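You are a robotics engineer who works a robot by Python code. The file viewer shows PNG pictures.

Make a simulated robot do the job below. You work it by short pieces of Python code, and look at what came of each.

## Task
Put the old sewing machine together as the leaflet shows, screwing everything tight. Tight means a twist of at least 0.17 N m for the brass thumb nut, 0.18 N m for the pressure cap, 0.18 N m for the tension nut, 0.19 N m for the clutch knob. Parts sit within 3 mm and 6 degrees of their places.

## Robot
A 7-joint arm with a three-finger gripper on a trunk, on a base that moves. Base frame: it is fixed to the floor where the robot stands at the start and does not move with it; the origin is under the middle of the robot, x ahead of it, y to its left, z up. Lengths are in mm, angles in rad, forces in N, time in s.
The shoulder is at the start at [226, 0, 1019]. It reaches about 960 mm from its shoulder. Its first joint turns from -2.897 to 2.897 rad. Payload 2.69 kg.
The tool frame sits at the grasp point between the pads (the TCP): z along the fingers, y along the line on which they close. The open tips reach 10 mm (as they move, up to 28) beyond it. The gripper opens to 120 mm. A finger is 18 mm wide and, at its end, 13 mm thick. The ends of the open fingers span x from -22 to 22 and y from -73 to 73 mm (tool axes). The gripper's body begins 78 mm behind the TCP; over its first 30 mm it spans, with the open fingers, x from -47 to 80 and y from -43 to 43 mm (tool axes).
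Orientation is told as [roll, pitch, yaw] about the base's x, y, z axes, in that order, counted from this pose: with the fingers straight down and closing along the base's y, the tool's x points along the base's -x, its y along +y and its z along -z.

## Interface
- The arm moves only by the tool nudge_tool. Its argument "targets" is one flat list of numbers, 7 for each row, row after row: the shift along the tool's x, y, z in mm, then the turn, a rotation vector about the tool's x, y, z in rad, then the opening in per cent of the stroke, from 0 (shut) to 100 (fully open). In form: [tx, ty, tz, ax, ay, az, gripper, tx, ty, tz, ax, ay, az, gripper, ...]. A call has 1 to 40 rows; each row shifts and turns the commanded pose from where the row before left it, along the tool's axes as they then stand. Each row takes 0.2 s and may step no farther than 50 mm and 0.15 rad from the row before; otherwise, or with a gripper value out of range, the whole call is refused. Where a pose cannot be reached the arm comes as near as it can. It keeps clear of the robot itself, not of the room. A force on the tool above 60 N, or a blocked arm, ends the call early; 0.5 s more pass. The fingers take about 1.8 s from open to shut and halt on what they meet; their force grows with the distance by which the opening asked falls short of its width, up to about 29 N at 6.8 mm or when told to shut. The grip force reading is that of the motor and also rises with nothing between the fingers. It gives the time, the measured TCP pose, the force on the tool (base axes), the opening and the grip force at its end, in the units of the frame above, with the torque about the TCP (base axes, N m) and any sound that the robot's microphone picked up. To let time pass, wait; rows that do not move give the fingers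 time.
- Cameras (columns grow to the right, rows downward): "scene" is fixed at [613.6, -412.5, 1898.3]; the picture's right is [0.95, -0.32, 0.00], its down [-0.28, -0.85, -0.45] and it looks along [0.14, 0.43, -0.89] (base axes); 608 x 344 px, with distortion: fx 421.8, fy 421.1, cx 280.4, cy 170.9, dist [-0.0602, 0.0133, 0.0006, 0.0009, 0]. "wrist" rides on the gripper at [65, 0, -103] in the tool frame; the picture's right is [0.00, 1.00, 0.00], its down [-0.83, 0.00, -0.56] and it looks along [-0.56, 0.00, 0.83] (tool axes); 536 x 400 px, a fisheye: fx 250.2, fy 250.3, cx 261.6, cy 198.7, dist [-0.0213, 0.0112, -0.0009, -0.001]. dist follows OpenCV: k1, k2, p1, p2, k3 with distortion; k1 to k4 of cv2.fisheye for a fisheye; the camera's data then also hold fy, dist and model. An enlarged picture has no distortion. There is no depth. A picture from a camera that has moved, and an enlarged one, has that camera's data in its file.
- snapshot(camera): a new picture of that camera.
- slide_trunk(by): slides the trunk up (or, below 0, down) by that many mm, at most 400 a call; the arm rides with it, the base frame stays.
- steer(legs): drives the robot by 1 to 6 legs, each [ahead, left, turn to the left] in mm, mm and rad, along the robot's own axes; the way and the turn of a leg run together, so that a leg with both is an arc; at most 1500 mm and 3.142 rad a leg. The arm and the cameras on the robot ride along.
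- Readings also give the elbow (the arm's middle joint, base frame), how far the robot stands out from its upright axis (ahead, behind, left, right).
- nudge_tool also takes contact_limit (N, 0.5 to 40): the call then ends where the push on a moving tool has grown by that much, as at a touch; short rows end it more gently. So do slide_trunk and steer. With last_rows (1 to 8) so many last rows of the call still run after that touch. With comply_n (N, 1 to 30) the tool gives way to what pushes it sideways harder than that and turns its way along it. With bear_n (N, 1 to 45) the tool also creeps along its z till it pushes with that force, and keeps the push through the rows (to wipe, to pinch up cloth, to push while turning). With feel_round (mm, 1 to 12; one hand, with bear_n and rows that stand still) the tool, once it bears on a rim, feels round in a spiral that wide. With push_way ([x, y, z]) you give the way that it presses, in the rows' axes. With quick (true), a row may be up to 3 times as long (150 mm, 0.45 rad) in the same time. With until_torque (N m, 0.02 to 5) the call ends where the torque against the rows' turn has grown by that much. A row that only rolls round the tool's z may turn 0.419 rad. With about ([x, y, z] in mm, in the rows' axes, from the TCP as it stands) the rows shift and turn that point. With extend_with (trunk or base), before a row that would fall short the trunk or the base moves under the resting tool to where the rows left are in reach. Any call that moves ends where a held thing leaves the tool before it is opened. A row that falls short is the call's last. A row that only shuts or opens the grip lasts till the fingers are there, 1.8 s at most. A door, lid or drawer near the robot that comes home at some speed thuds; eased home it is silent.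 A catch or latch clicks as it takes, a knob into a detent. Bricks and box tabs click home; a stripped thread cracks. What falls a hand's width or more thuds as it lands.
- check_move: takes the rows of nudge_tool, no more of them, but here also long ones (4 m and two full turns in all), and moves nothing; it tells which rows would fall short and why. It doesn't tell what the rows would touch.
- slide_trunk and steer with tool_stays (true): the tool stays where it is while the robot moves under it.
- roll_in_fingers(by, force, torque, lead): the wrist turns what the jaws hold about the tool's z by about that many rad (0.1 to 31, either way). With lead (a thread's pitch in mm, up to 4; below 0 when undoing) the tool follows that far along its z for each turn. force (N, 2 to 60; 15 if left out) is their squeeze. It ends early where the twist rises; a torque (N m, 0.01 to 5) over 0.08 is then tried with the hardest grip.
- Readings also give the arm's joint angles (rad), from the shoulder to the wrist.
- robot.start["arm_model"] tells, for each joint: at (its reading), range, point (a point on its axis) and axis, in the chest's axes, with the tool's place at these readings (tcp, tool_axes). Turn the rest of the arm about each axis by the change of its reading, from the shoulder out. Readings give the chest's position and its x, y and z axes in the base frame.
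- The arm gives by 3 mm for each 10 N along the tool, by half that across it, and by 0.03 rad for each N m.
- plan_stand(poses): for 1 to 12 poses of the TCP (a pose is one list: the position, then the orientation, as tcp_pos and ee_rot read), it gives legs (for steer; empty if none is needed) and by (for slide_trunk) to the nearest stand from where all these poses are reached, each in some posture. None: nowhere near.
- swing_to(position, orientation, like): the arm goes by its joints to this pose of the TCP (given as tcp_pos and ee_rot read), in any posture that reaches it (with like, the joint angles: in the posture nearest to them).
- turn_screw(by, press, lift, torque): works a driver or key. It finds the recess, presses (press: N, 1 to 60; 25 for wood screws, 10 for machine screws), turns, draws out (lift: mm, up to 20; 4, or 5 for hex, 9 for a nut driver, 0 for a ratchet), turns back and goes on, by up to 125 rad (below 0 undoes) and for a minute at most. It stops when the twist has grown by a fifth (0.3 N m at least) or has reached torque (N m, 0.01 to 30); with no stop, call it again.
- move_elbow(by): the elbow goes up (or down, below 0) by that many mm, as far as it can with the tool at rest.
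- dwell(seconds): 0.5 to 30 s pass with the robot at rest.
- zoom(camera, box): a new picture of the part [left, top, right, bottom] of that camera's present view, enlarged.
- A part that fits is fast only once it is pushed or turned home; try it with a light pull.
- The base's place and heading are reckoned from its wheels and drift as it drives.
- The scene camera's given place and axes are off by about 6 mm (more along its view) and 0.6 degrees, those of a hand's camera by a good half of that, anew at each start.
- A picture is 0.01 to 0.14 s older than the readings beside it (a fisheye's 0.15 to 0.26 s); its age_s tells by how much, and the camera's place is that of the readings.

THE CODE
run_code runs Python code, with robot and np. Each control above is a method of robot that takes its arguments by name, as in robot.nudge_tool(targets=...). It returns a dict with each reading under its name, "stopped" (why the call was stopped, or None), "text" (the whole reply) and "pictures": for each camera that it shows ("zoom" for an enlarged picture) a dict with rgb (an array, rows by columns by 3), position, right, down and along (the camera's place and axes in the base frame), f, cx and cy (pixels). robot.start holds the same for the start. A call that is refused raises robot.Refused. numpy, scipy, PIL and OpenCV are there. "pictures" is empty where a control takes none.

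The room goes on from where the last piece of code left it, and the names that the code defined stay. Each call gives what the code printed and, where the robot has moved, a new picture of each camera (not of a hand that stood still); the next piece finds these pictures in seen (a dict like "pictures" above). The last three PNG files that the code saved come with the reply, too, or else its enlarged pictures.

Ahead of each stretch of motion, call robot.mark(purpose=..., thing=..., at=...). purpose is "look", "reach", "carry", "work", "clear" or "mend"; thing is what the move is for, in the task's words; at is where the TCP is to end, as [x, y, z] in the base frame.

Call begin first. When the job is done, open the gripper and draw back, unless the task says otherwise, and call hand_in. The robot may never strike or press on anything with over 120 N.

Request:
begin()

```text
The code runs in /workdir/runs/start0.
time_s: 0.0
tcp_pos: [347.1, -412.3, 999.9]
ee_rot: [-0.001, 0.0, 0.0]
force: [-0.4, 1.0, 0.3]
torque: [0.02, -0.03, -0.01]
gripper_width: 119.9
grasp_force: 0.1
joint angles: [0.37, 1.679, 1.068, 1.878, 1.293, 2.009, 0.803]
elbow: [545.6, -159.7, 1075.1]
trunk travel left (down, up): [-596.0, 18.0]
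robot x, y, heading: [2.6, 2.0, -0.001]
stands out: [616.0, 306.0, 306.0, 495.0]
chest position: [124.7, 0.5, 1017.6]
chest axes: [[1.0, 0.0, 0.0], [0.0, 1.0, 0.0], [0.0, 0.0, 1.0]]
at 0 s; pictures: scene, wrist
```

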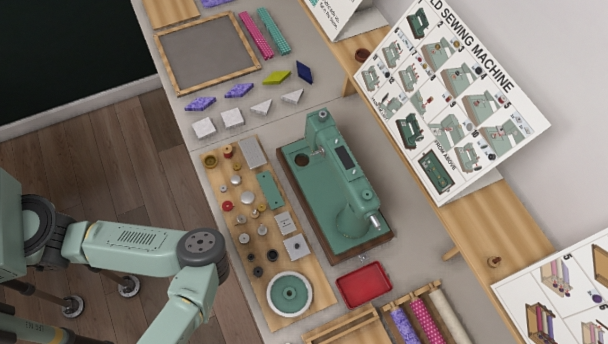

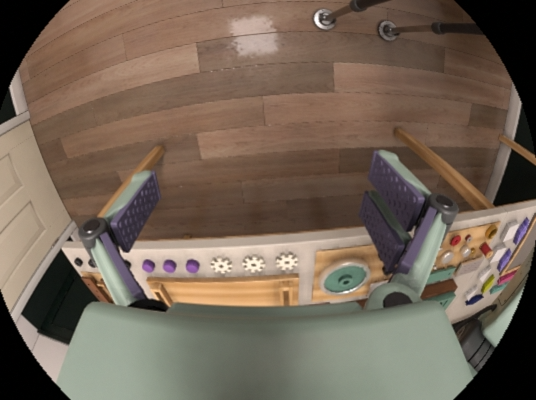

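```python
from PIL import Image
import numpy as np, cv2
print(robot.start.keys())
print(robot.start['arm_model'])
for k,v in robot.start['pictures'].items():
    print(k, {a:b for a,b in v.items() if a!='rgb'})
def z(cam, box, name):
    r = robot.zoom(camera=cam, box=box)
    p = r['pictures']['zoom']
    Image.fromarray(p['rgb']).save(name)
    print(name, p['rgb'].shape, {a:b for a,b in p.items() if a!='rgb'})
    return p
zl=z('scene',[345,0,560,210],'leaf.png')
zp=z('scene',[185,125,335,335],'parts.png')
zm=z('scene',[265,95,410,320],'mach.png')
```

```text
dict_keys(['stopped', 'text', 'time_s', 'tcp_pos', 'ee_rot', 'force', 'torque', 'gripper_width', 'grasp_force', 'joint angles', 'elbow', 'trunk travel left (down, up)', 'robot x, y, heading', 'stands out', 'chest position', 'chest axes', 'pictures', 'arm_model'])
{'at': [0.37053, 1.67918, 1.06779, 1.8785, 1.29329, 2.008, 0.80285], 'range': [[-2.86234, 2.86234], [-1.15192, 2.16421], [-2.56563, 2.56563], [0.03491, 2.56563], [-2.86234, 2.86234], [-2.00713, 2.00713], [-3.00197, 3.00197]], 'point': [[100.0, 0.0, 100.0], [100.0, 0.0, 0.0], [200.1, -38.9, 11.7], [420.7, -157.7, 55.8], [375.5, -253.4, 113.4], [221.4, -412.9, 217.2], [221.4, -412.9, 147.2]], 'axis': [[0.0, 0.0, -1.0], [-0.362, -0.9322, 0.0], [0.9267, -0.3599, 0.1081], [-0.0862, -0.4836, -0.871], [-0.6292, -0.6514, 0.4239], [0.7193, -0.6947, 0.0], [-0.0004, -0.0004, -1.0]], 'slides': [False, False, False, False, False, False, False], 'tcp': [221.4, -413.0, -18.2], 'tool_axes': [[-1.0, 0.0001, 0.0004], [0.0001, 1.0, -0.0004], [-0.0004, -0.0004, -1.0]]}
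scene {'position': array([ 613.6, -412.5, 1898.3]), 'right': array([ 0.9486, -0.3165,  0.    ]), 'down': array([-0.2823, -0.8461, -0.4521]), 'along': array([ 0.1431,  0.4289, -0.892 ]), 'f': 421.8, 'cx': 280.4, 'cy': 170.9, 'fy': 421.1, 'dist': array([-0.0602,  0.0133,  0.0006,  0.0009,  0.    ]), 'model': 'radial', 'age_s': 0.107}
wrist {'position': array([ 283. , -412.6, 1102.8]), 'right': array([-0.0055,  1.    , -0.0012]), 'down': array([0.832 , 0.0053, 0.5547]), 'along': array([ 0.5547,  0.002 , -0.832 ]), 'f': 250.2, 'cx': 261.6, 'cy': 198.7, 'fy': 250.3, 'dist': array([-0.0213,  0.0112, -0.0009, -0.001 ]), 'model': 'fisheye', 'age_s': 0.209}
leaf.png (346, 608, 3) {'position': array([ 613.6, -412.5, 1898.3]), 'right': array([ 0.9486, -0.3165,  0.    ]), 'down': array([-0.2823, -0.8461, -0.4521]), 'along': array([ 0.1431,  0.4289, -0.892 ]), 'f': 671.3, 'cx': 61.8, 'cy': 281.8, 'age_s': 0.107}
parts.png (346, 608, 3) {'position': array([ 613.6, -412.5, 1898.3]), 'right': array([ 0.9486, -0.3165,  0.    ]), 'down': array([-0.2823, -0.8461, -0.4521]), 'along': array([ 0.1431,  0.4289, -0.892 ]), 'f': 685.8, 'cx': 337.7, 'cy': 75.1, 'age_s': 0.107}
mach.png (346, 608, 3) {'position': array([ 613.6, -412.5, 1898.3]), 'right': array([ 0.9486, -0.3165,  0.    ]), 'down': array([-0.2823, -0.8461, -0.4521]), 'along': array([ 0.1431,  0.4289, -0.892 ]), 'f': 640.2, 'cx': 216.2, 'cy': 116.2, 'age_s': 0.107}
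at 0 s; pictures: leaf.png, parts.png, mach.png
```

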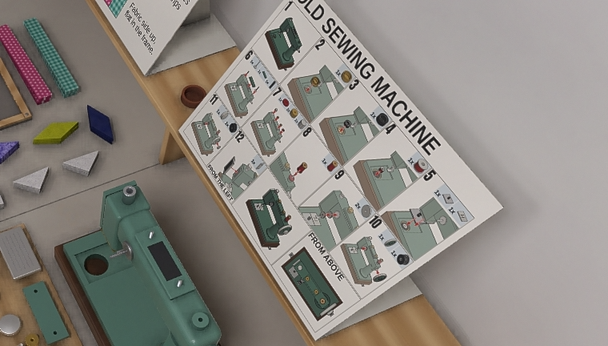

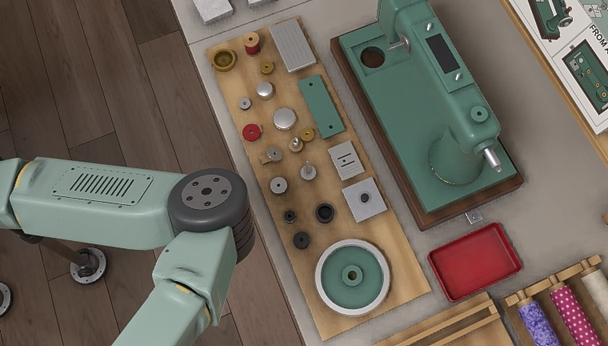

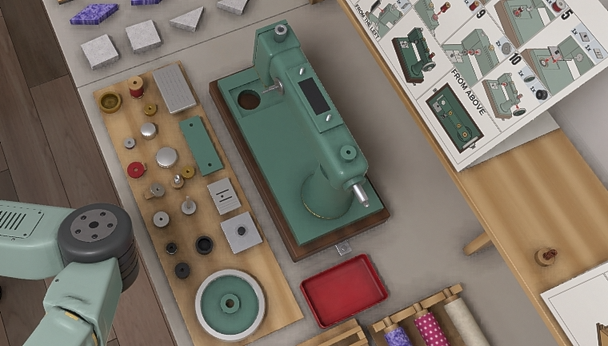

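```python
def mosaic(cam, box, tw, th, F, step=0.8):
    l,t,r,b = box
    tiles=[]
    xs=np.arange(l, r-tw*0.2, tw*step); ys=np.arange(t,b-th*0.2,th*step)
    W,H = (608,344) if cam=='scene' else (536,400)
    for y in ys:
        for x in xs:
            x0=min(x,W-tw); y0=min(y,H-th)
            p=robot.zoom(camera=cam, box=[float(x0),float(y0),float(x0+tw),float(y0+th)])['pictures']['zoom']
            tiles.append(p)
    return tiles
tiles = mosaic('scene',[175,0,570,344],100,57,None)
print(len(tiles), [(round(p['f']),round(p['cx']),round(p['cy'])) for p in tiles[:6]], tiles[0]['rgb'].shape)
def render(tiles, P):
    # P: HxWx3 world pts
    acc=np.zeros(P.shape,np.float32); ws=np.zeros(P.shape[:2],np.float32)
    for p in tiles:
        d=P-p['position']
        zc=d@p['along']
        u=(p['f']*(d@p['right'])/zc+p['cx']).astype(np.float32); v=(p['f']*(d@p['down'])/zc+p['cy']).astype(np.float32)
        h,w=p['rgb'].shape[:2]
        wt=np.clip(np.minimum(np.minimum(u-1,w-2-u),np.minimum(v-1,h-2-v)),0,40)*(zc>0)
        if wt.max()<=0: continue
        im=cv2.remap(p['rgb'],u,v,cv2.INTER_CUBIC).astype(np.float32)
        acc+=im*wt[...,None]; ws+=wt
    return (acc/np.maximum(ws,1e-6)[...,None]).clip(0,255).astype(np.uint8)
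S=robot.start['pictures']['scene']
def ray(p,u,v):
    d=p['along']+p['right']*(u-p['cx'])/p['f']+p['down']*(v-p['cy'])/p['f']
    return d/np.linalg.norm(d)
# leaflet corners
c=[ray(zl,*q) for q in [(503,207),(317,340),(178,130)]]
print(c)
F=2400
uu,vv=np.meshgrid(np.arange(0,1300),np.arange(0,1250))
P=S['position']+S['along']+S['right']*((uu+380)/F)[...,None]+S['down']*((vv-1000)/F)[...,None]
big=render(tiles,P)
Image.fromarray(big).save('big.png')
```

```text
40 [(2469, 633, 1017), (2488, 157, 1022), (2450, -312, 1012), (2403, -769, 1002), (2360, -1222, 997), (2503, 636, 752)] (346, 608, 3)
[array([ 0.66397449,  0.26222902, -0.70026696]), array([ 0.44648306,  0.21914581, -0.86754135]), array([ 0.35692756,  0.5437951 , -0.75953249])]
at 0 s; pictures: big.png
```

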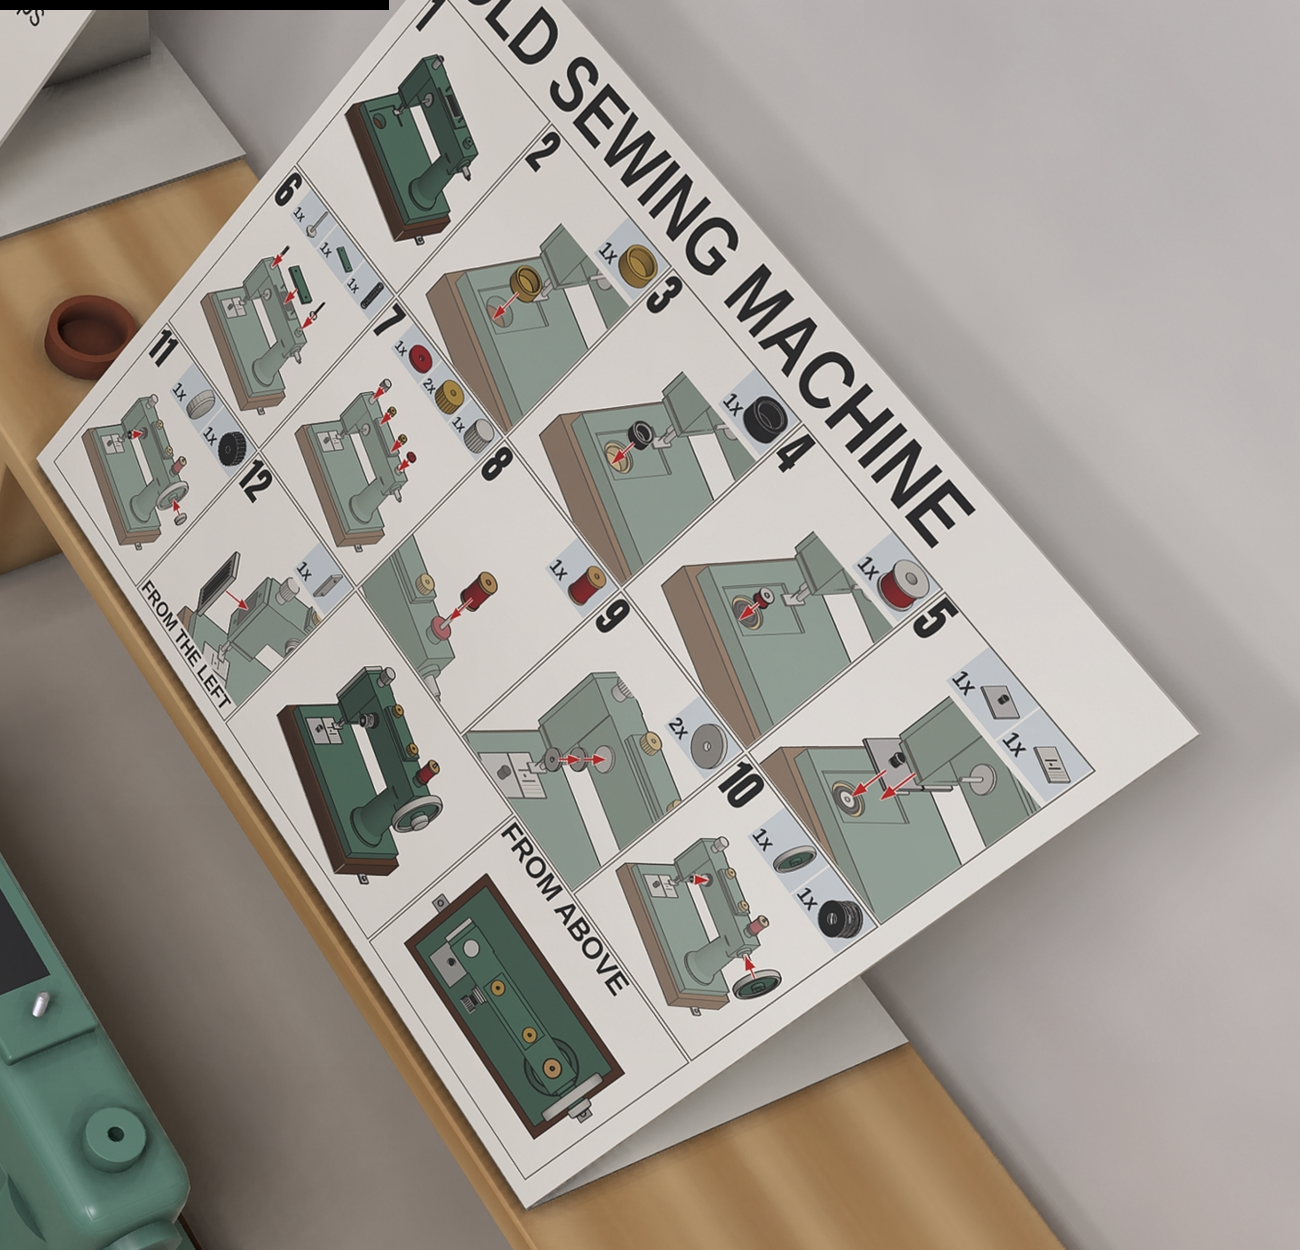

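```python
def bigray(u,v): 
    return S['along']+S['right']*((u+380)/F)+S['down']*((v-1000)/F)
def inter(a,b,c,d):
    l1=np.cross([*a,1],[*b,1]); l2=np.cross([*c,1],[*d,1]); x=np.cross(l1,l2); return x[:2]/x[2]
BL=(37,459); BR=(526,1208); TR=(1199,734)
TL=inter(BL,(390,0),TR,(533,0)); print(TL)
Wd,Hd=3000,2200
Hm=cv2.getPerspectiveTransform(np.float32([[0,0],[Wd,0],[Wd,Hd],[0,Hd]]),np.float32([TL,TR,BR,BL]))
uu,vv=np.meshgrid(np.arange(Wd),np.arange(Hd))
q=np.stack([uu,vv,np.ones_like(uu)],-1)@Hm.T; q=q[...,:2]/q[...,2:]
P=S['position']+S['along']+S['right']*((q[...,0]+380)/F)[...,None]+S['down']*((q[...,1]-1000)/F)[...,None]
leaf=render(tiles,P)
Image.fromarray(leaf[200:900,50:1800]).save('l1.png')
Image.fromarray(leaf[200:1550,1750:3000]).save('l2.png')
Image.fromarray(leaf[850:2200,50:1800]).save('l3.png')
```

```text
[455.6017146  -85.30081304]
at 0 s; pictures: l1.png, l2.png, l3.png
```

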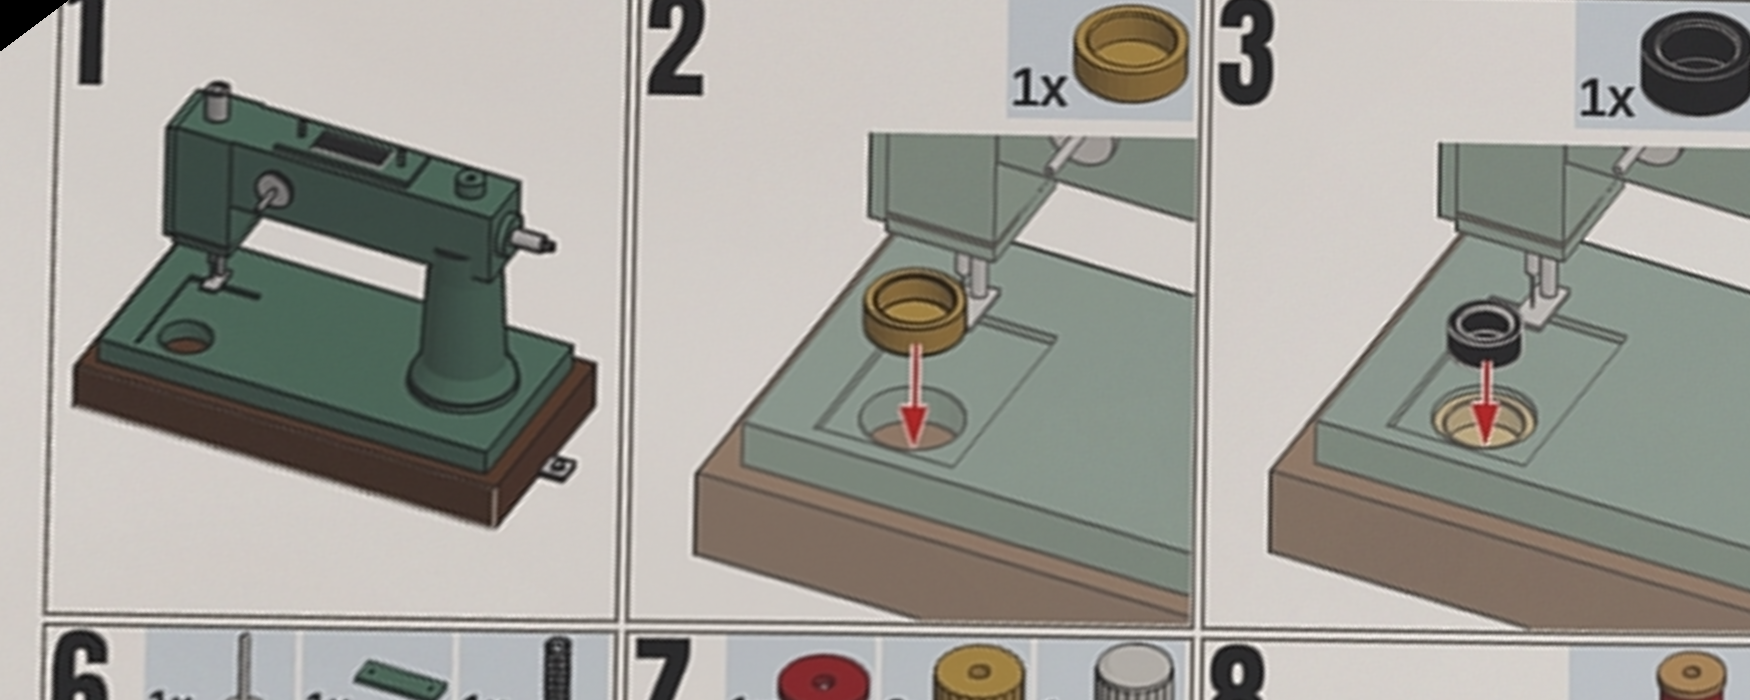

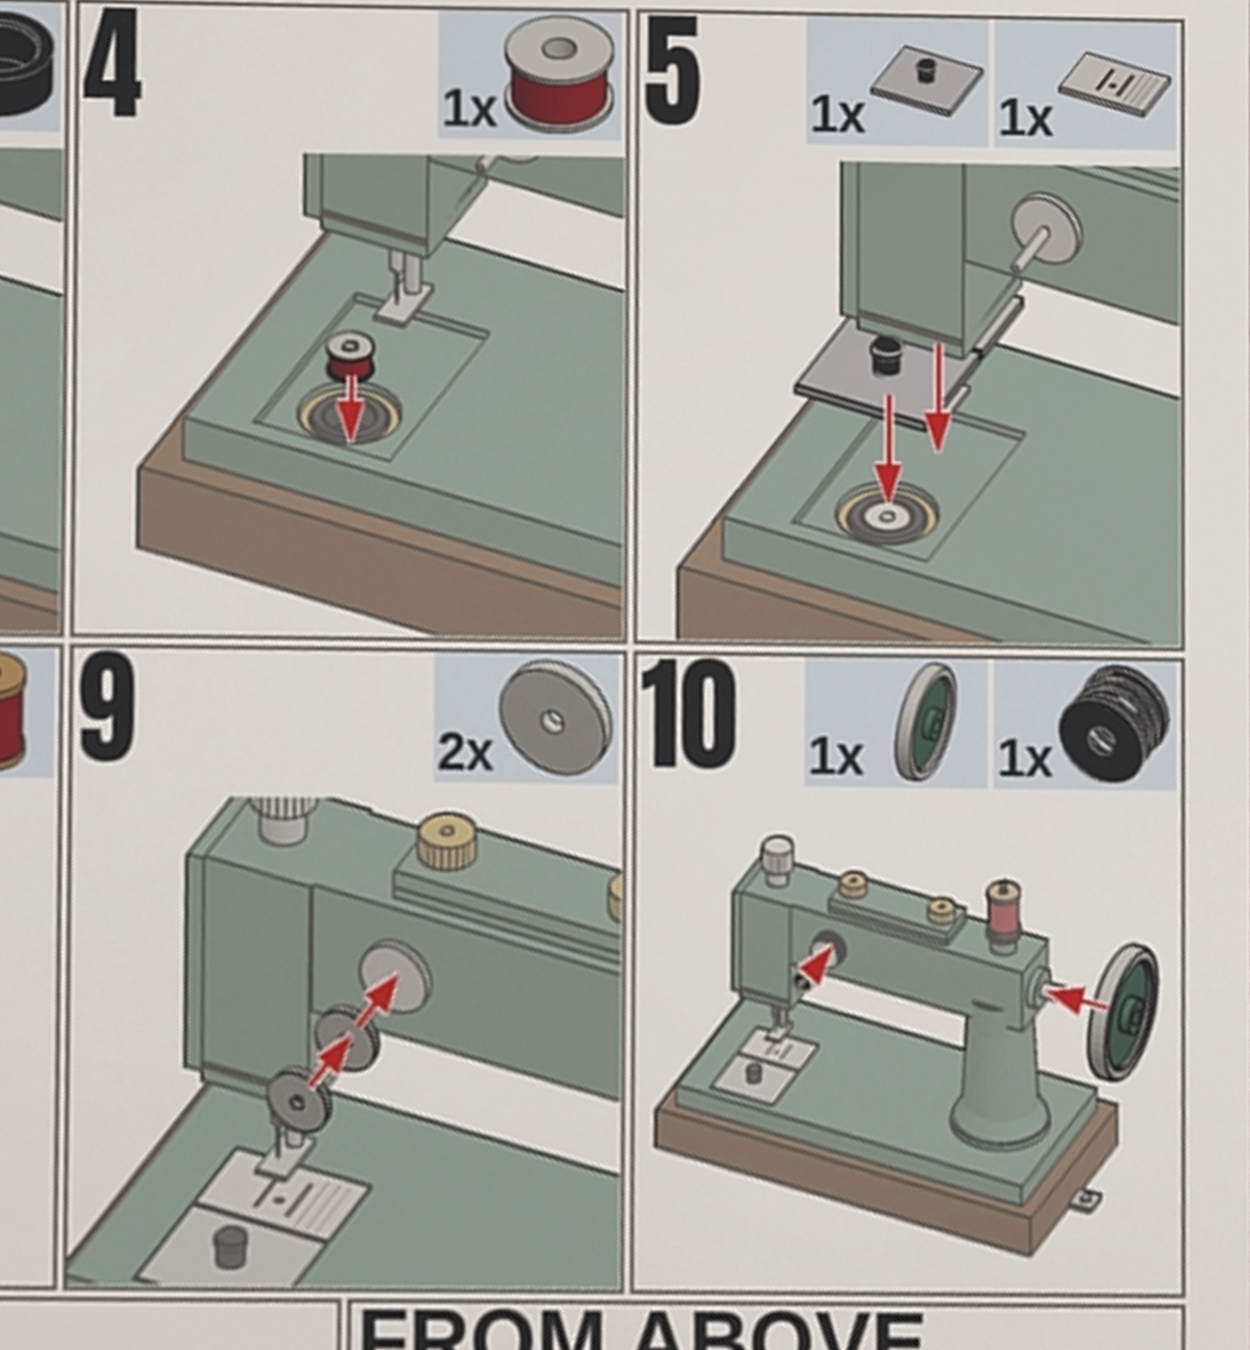

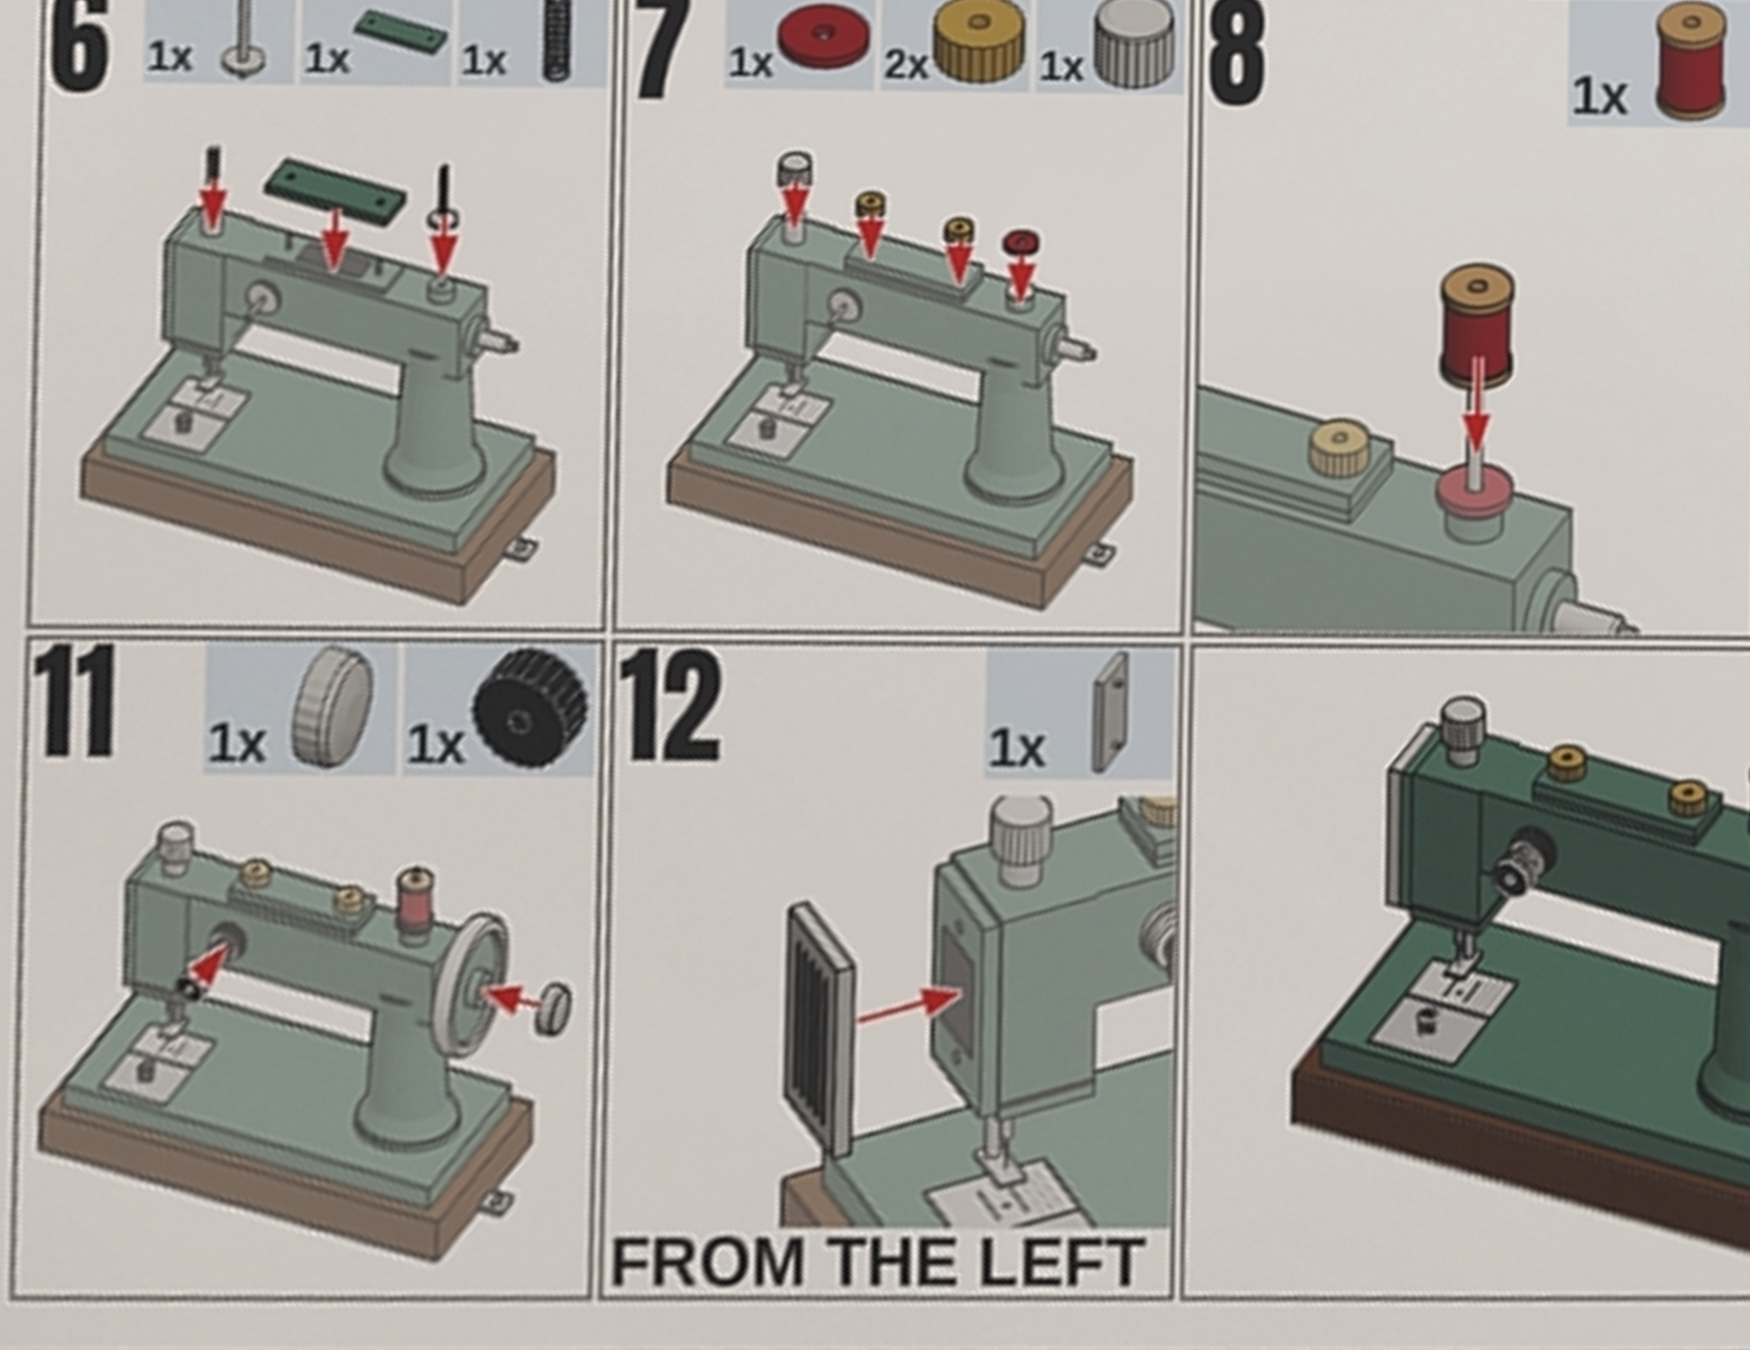

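```python
Image.fromarray(leaf[1450:2200,1200:3000]).save('l4.png')
def view(tiles,u0,v0,w,h,F=2400):
    uu,vv=np.meshgrid(np.arange(w),np.arange(h))
    P=S['position']+S['along']+S['right']*((uu+u0)/F)[...,None]+S['down']*((vv+v0)/F)[...,None]
    return render(tiles,P)
vp=view(tiles,-640,-360,1100,1650,3000); Image.fromarray(vp).save('parts.png')
vm=view(tiles,-100,-500,1000,1550,3000); Image.fromarray(vm).save('mach.png')
```

```text
at 0 s; pictures: l4.png, parts.png, mach.png
```

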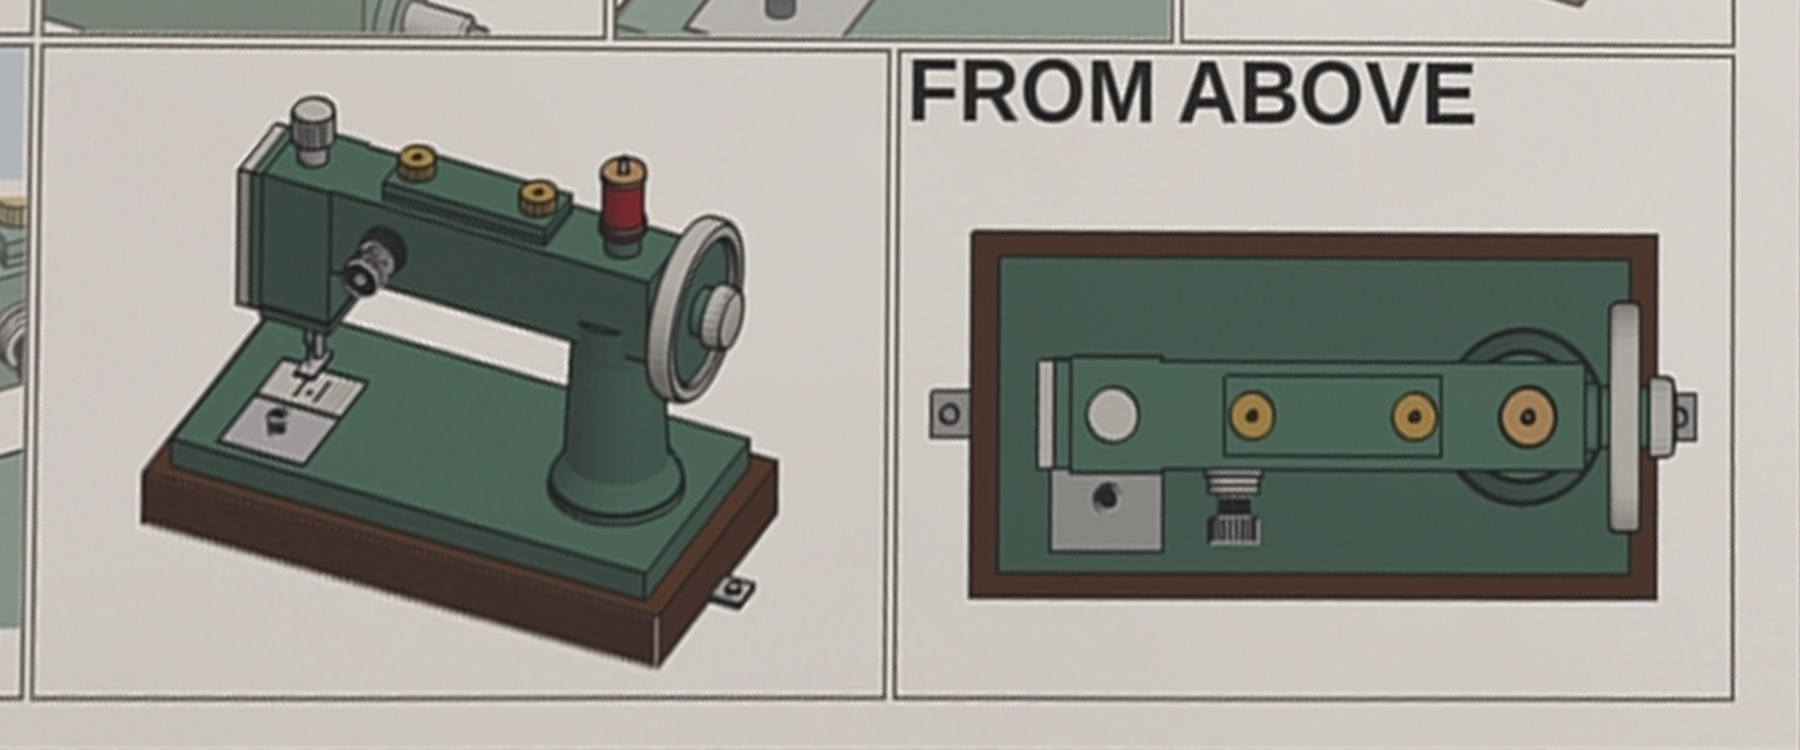

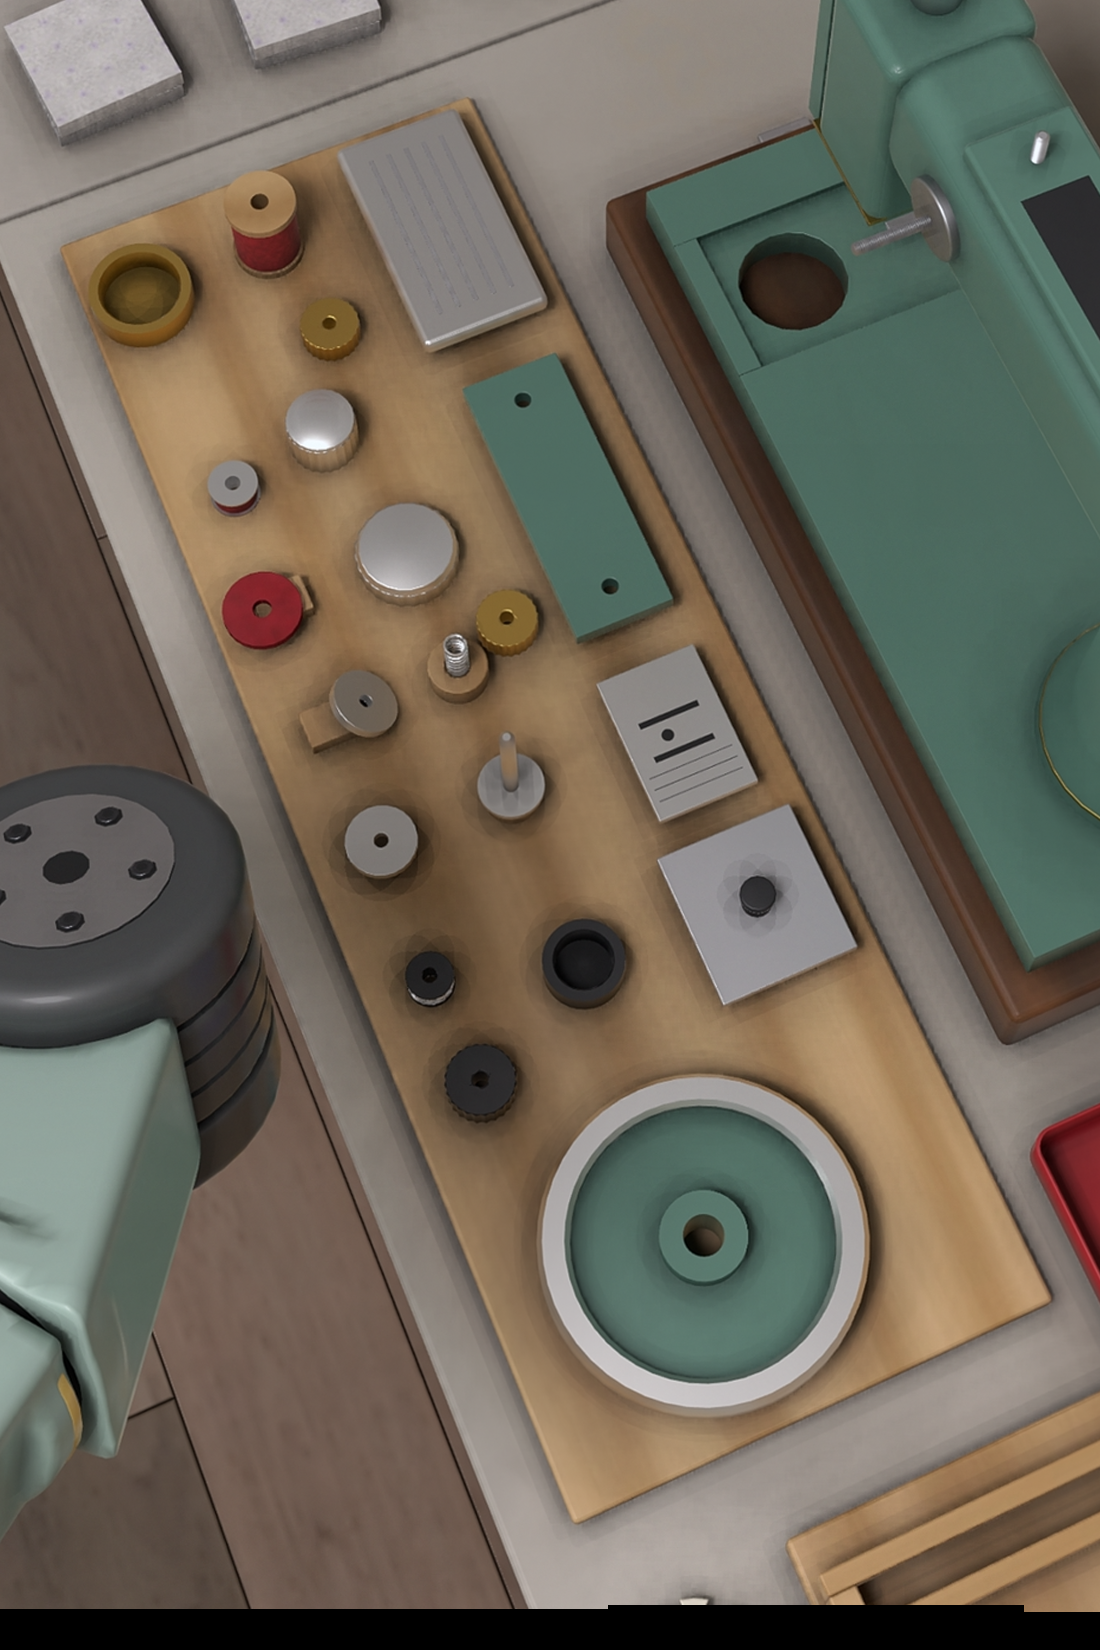

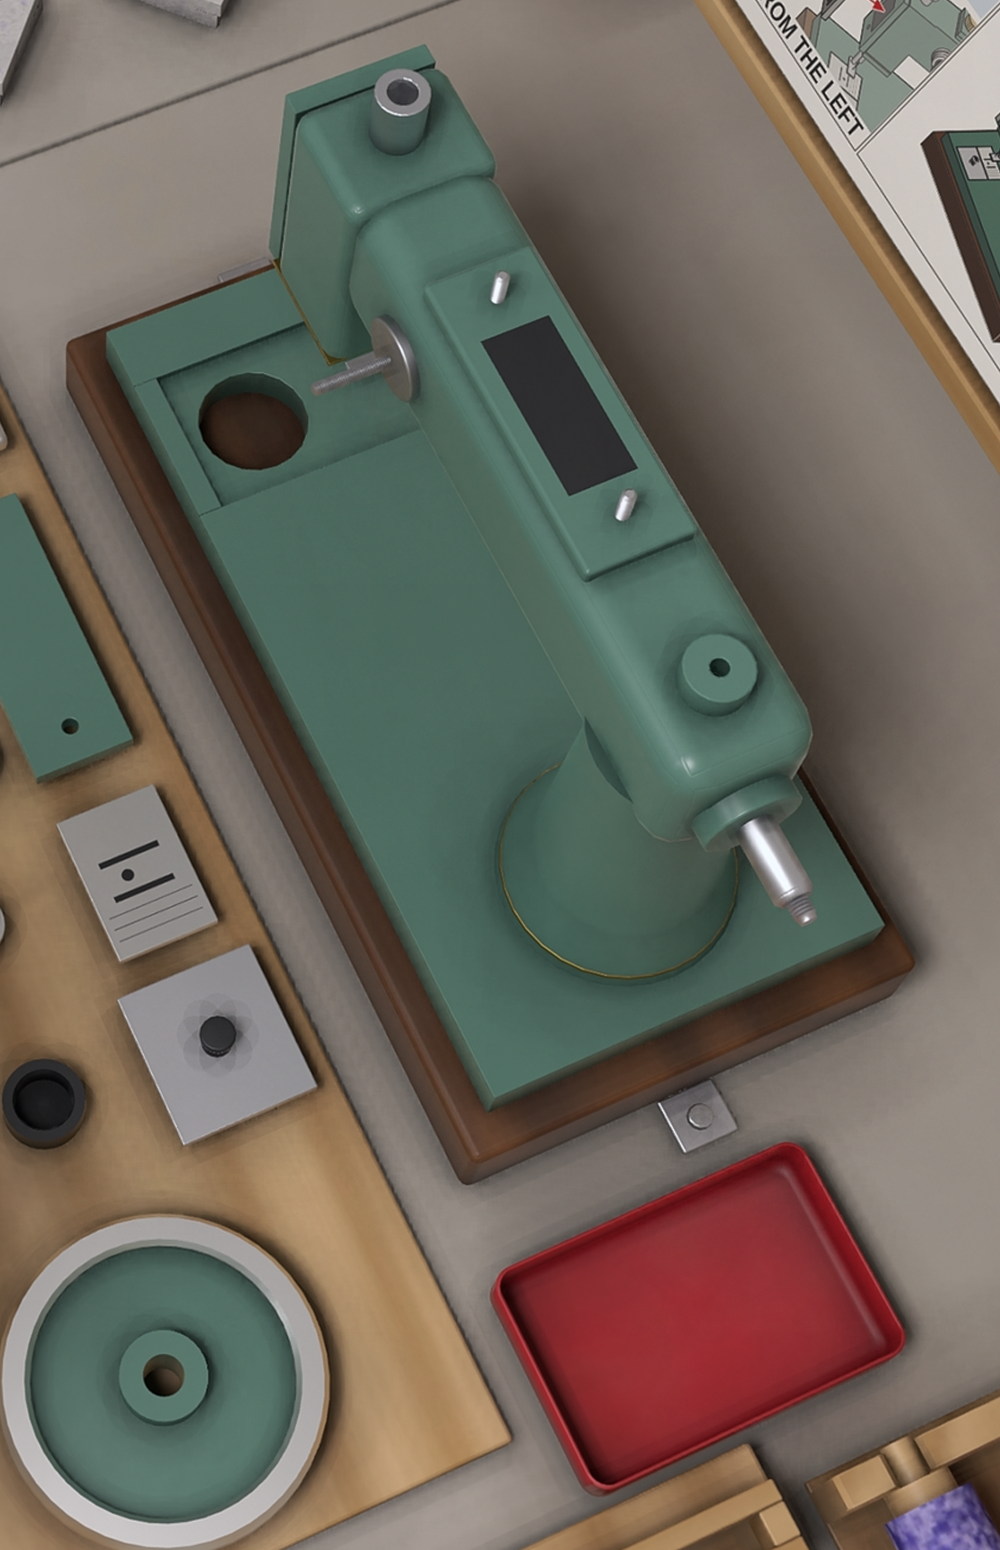

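```python
w1=z('wrist',[305,215,465,335],'w1.png')
w2=z('wrist',[425,195,536,285],'w2.png')
w3=z('wrist',[340,135,480,315],'w3.png')
```

```text
w1.png (536, 536, 3) {'position': array([ 283. , -412.6, 1102.8]), 'right': array([-0.0055,  1.    , -0.0012]), 'down': array([0.832 , 0.0053, 0.5547]), 'along': array([ 0.5547,  0.002 , -0.832 ]), 'f': 491.2, 'cx': -86.4, 'cy': 43.2, 'age_s': 0.209}
w2.png (536, 536, 3) {'position': array([ 283. , -412.6, 1102.8]), 'right': array([-0.0055,  1.    , -0.0012]), 'down': array([0.832 , 0.0053, 0.5547]), 'along': array([ 0.5547,  0.002 , -0.832 ]), 'f': 246.8, 'cx': 6.6, 'cy': 6.6, 'age_s': 0.209}
w3.png (536, 536, 3) {'position': array([ 283. , -412.6, 1102.8]), 'right': array([-0.0055,  1.    , -0.0012]), 'down': array([0.832 , 0.0053, 0.5547]), 'along': array([ 0.5547,  0.002 , -0.832 ]), 'f': 487.0, 'cx': -147.0, 'cy': 178.8, 'age_s': 0.209}
at 0 s; pictures: w1.png, w2.png, w3.png
```

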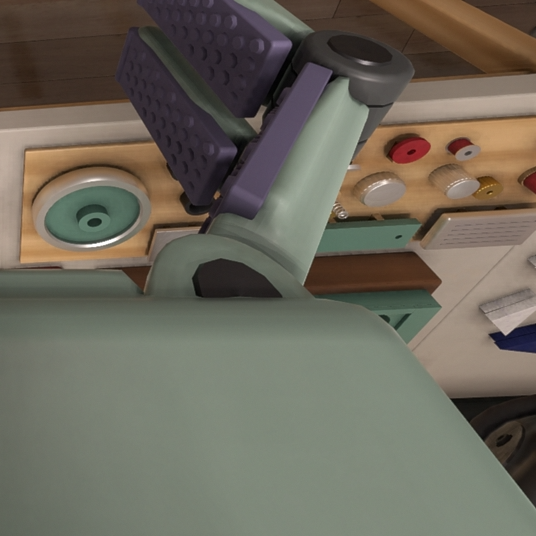

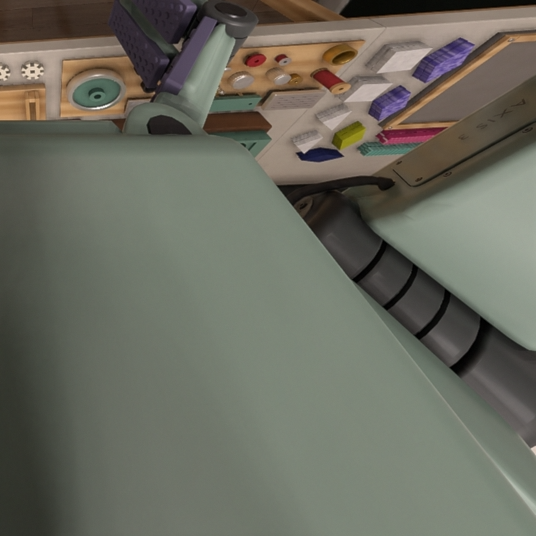

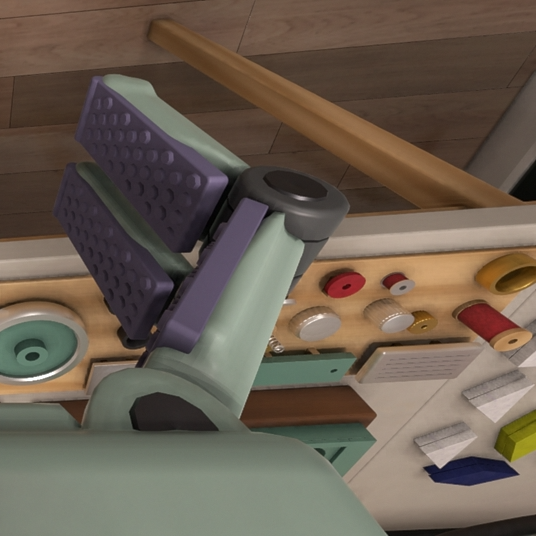

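```python
np.set_printoptions(precision=1,suppress=True,linewidth=160)
def vcam(u0,v0,F,base=S): 
    return dict(position=base['position'],right=base['right'],down=base['down'],along=base['along'],f=F,cx=-u0,cy=-v0)
CP=vcam(-640,-360,3000); CM=vcam(-100,-500,3000)
def tri(obs):
    A=np.zeros((3,3)); b=np.zeros(3)
    for p,(u,v) in obs:
        d=ray(p,u,v); M=np.eye(3)-np.outer(d,d); A+=M; b+=M@p['position']
    x=np.linalg.solve(A,b)
    res=[np.linalg.norm((np.eye(3)-np.outer(ray(p,*q),ray(p,*q)))@(x-p['position'])) for p,q in obs]
    return x,np.array(res)
def onz(p,u,v,zz):
    d=ray(p,u,v); return p['position']+d*(zz-p['position'][2])/d[2]
def proj(p,X):
    d=np.asarray(X,float)-p['position']; zc=d@p['along']
    return np.stack([p['f']*(d@p['right'])/zc+p['cx'],p['f']*(d@p['down'])/zc+p['cy']],-1)
for n,a,b in [('wheel hub',(703,1235),(94,222)),('felt',(262,609),(410,152)),('bobbin',(232,483),(468,152)),('cover hole',(522,400),(400,237)),('nut',(329,323),(488,188)),('board corner',(577,1521),(25,151)),('board c2',(1050,1299),(19,264)),('bed corner',(647,191),(441,307)),('spring',(455,643),(342,214))]:
    print(n,*tri([(CP,a),(w1,b)]))
print('spool',*tri([(CP,(260,201)),(w3,(514,341))]))
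```

```text
wheel hub [ 701.8 -226.9  793.8] [3.8 3.8]
felt [618.6  63.1 775.2] [7.3 7.3]
bobbin [621.7 122.8 771.8] [7.1 7.1]
cover hole [744.3 118.5 778.9] [5.9 5.9]
nut [679.8 185.2 765.9] [6.7 6.7]
board corner [ 629.  -301.2  768.4] [3.2 3.2]
board c2 [ 815.8 -283.5  767.9] [3.2 3.2]
bed corner [819.  177.2 814.2] [6.4 6.4]
spring [685.9  17.2 794.2] [6.7 6.7]
spool [666.5 232.8 799.2] [6.8 6.8]
at 0 s; pictures: none, as the robot has not moved
```

```python
tiles2 = tiles + mosaic('scene',[190,130,330,335],100,57,None,step=0.45)
a=view(tiles2,int((-640+190)*2.2),int((-360+540)*2.2),950,850,6600); Image.fromarray(a).save('a.png')
b=view(tiles2,int((-640+320)*2.2),int((-360+780)*2.2),1250,850,6600); Image.fromarray(b).save('b.png')
w4=z('wrist',[425,222,490,270],'w4.png')
```

```text
w4.png (536, 536, 3) {'position': array([ 283. , -412.6, 1102.8]), 'right': array([-0.,  1., -0.]), 'down': array([0.8, 0. , 0.6]), 'along': array([ 0.6,  0. , -0.8]), 'f': 878.4, 'cx': -681.6, 'cy': 29.4, 'age_s': 0.209}
at 0 s; pictures: a.png, b.png, w4.png
```

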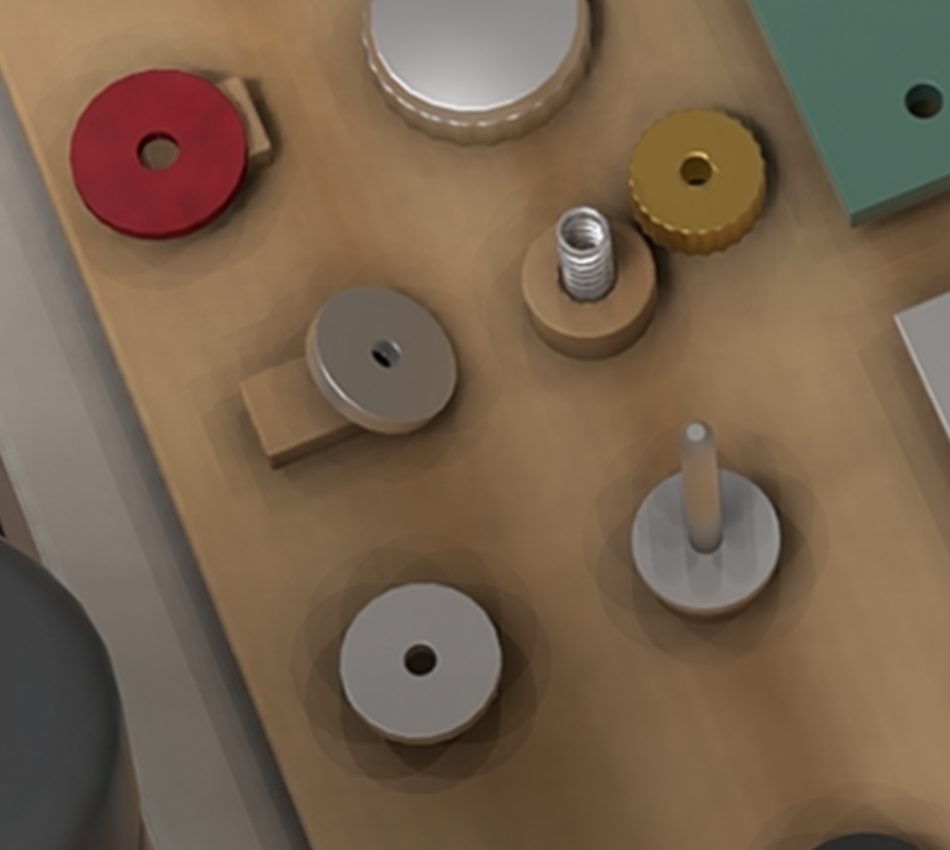

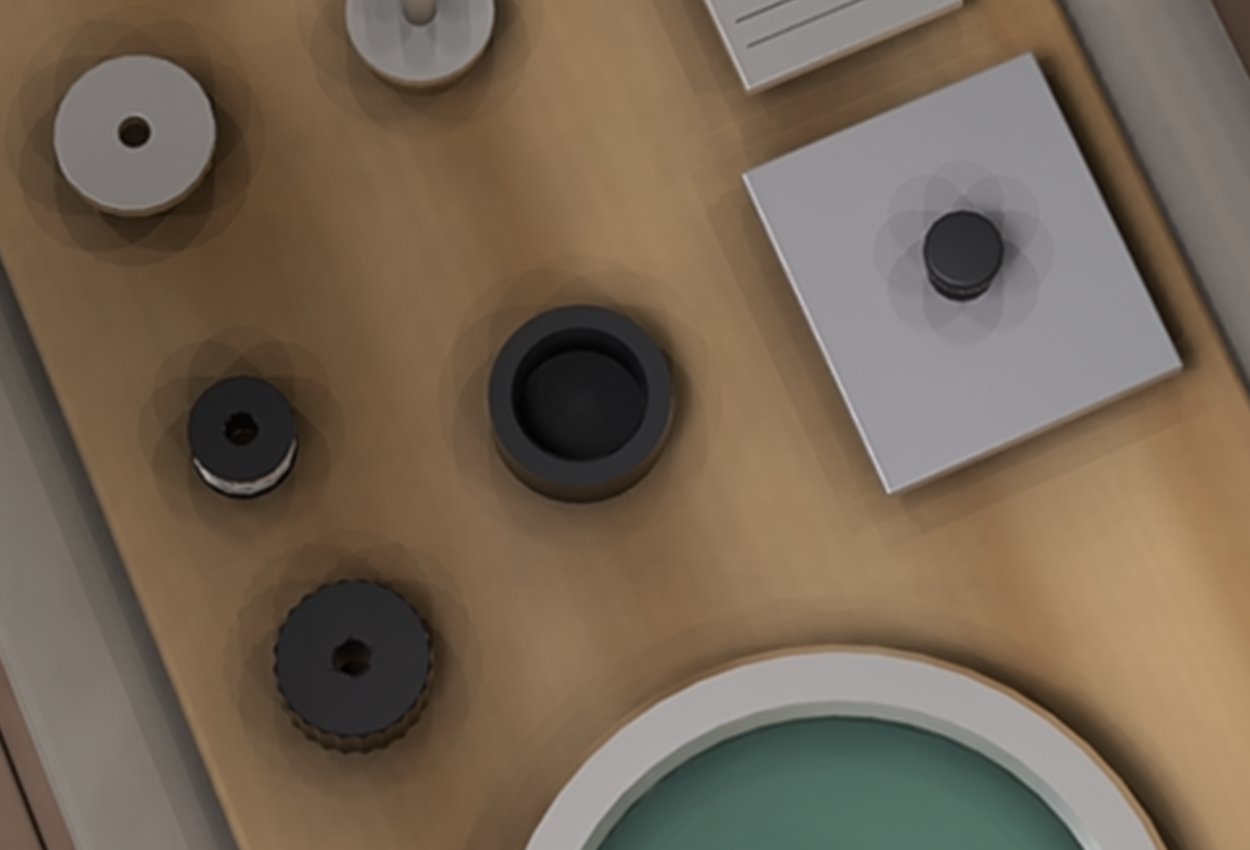

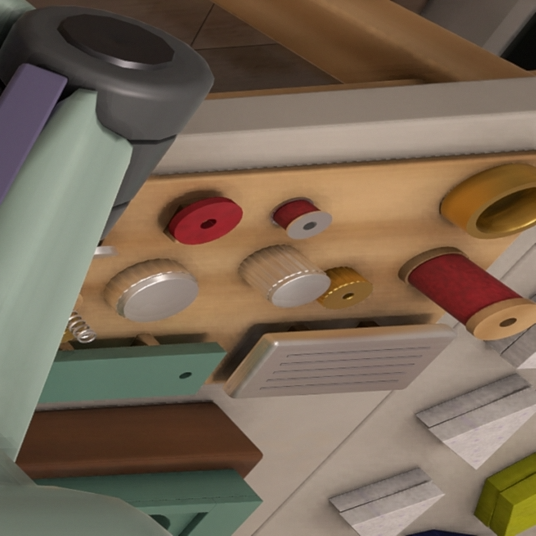

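```python
for n,q in dict(bedFL=(108,331),bedFR=(492,1100),bedBR=(882,921),hole=(253,421),recFL=(158,377),recFR=(221,508)).items(): print(n,onz(CM,*q,810))
for n,q,zz in [('tube',(402,92),985),('stud1',(501,277),985),('stud2',(629,495),985),('boss',(719,667),975),('shaft',(806,917),935),('tens',(316,389),935),('tray1',(495,1280),780),('tray2',(790,1143),780),('tray3',(905,1340),780),('tray4',(590,1492),780)]: print(n,onz(CM,*q,zz))
PP=dict(race=((141,287),780),spool=((260,201),803),nut1=((329,323),775),cap=((320,420),785),bobbin=((232,483),775),knob=((406,548),780),felt=((262,609),778),nut2=((507,617),775),spring=((455,643),795),disc1=((364,702),780),pin=((509,735),820),disc2=((381,841),778),tspring=((430,975),780),case=((584,958),778),tnut=((480,1079),778),wheel=((703,1235),793),slide=((758,893),795),needle=((678,732),778),cover=((567,494),780),face=((443,228),785))
for n,(q,zz) in PP.items(): print(n,onz(CP,*q,zz))
```

```text
bedFL [816.5 185.  810. ]
bedFR [ 846.9 -170.6  810. ]
bedBR [1013.1 -153.2  810. ]
hole [859.6 125.5 810. ]
recFL [829.2 157.5 810. ]
recFR [833.7  91.8 810. ]
tube [918.2 150.7 985. ]
stud1 [923.1  65.7 985. ]
stud2 [932.1 -28.7 985. ]
boss [938.9 -93.9 975. ]
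shaft [ 943.6 -173.6  935. ]
tens [857.8  68.9 935. ]
tray1 [ 829.2 -227.2  780. ]
tray2 [ 953.7 -214.9  780. ]
tray3 [ 963.4 -295.   780. ]
tray4 [ 833.4 -307.9  780. ]
race [603.7 224.9 780. ]
spool [661.4 235.9 803. ]
nut1 [674.7 185.8 775. ]
cap [658.4 138.2 785. ]
bobbin [616.7 126.9 775. ]
knob [676.1  74.2 780. ]
felt [613.8  67.9 778. ]
nut2 [706.4  34.6 775. ]
spring [682.   22.6 795. ]
disc1 [641.6  16.  780. ]
pin [689.1 -29.4 820. ]
disc2 [632.1 -40.1 778. ]
tspring [635.  -97.2 780. ]
case [ 692.4 -108.9  778. ]
tnut [ 641.4 -140.4  778. ]
wheel [ 700.7 -223.1  793. ]
slide [ 761.4 -110.5  795. ]
needle [755.5 -34.4 778. ]
cover [745.3  76.4 780. ]
face [732.6 209.1 785. ]
at 0 s; pictures: none, as the robot has not moved
```

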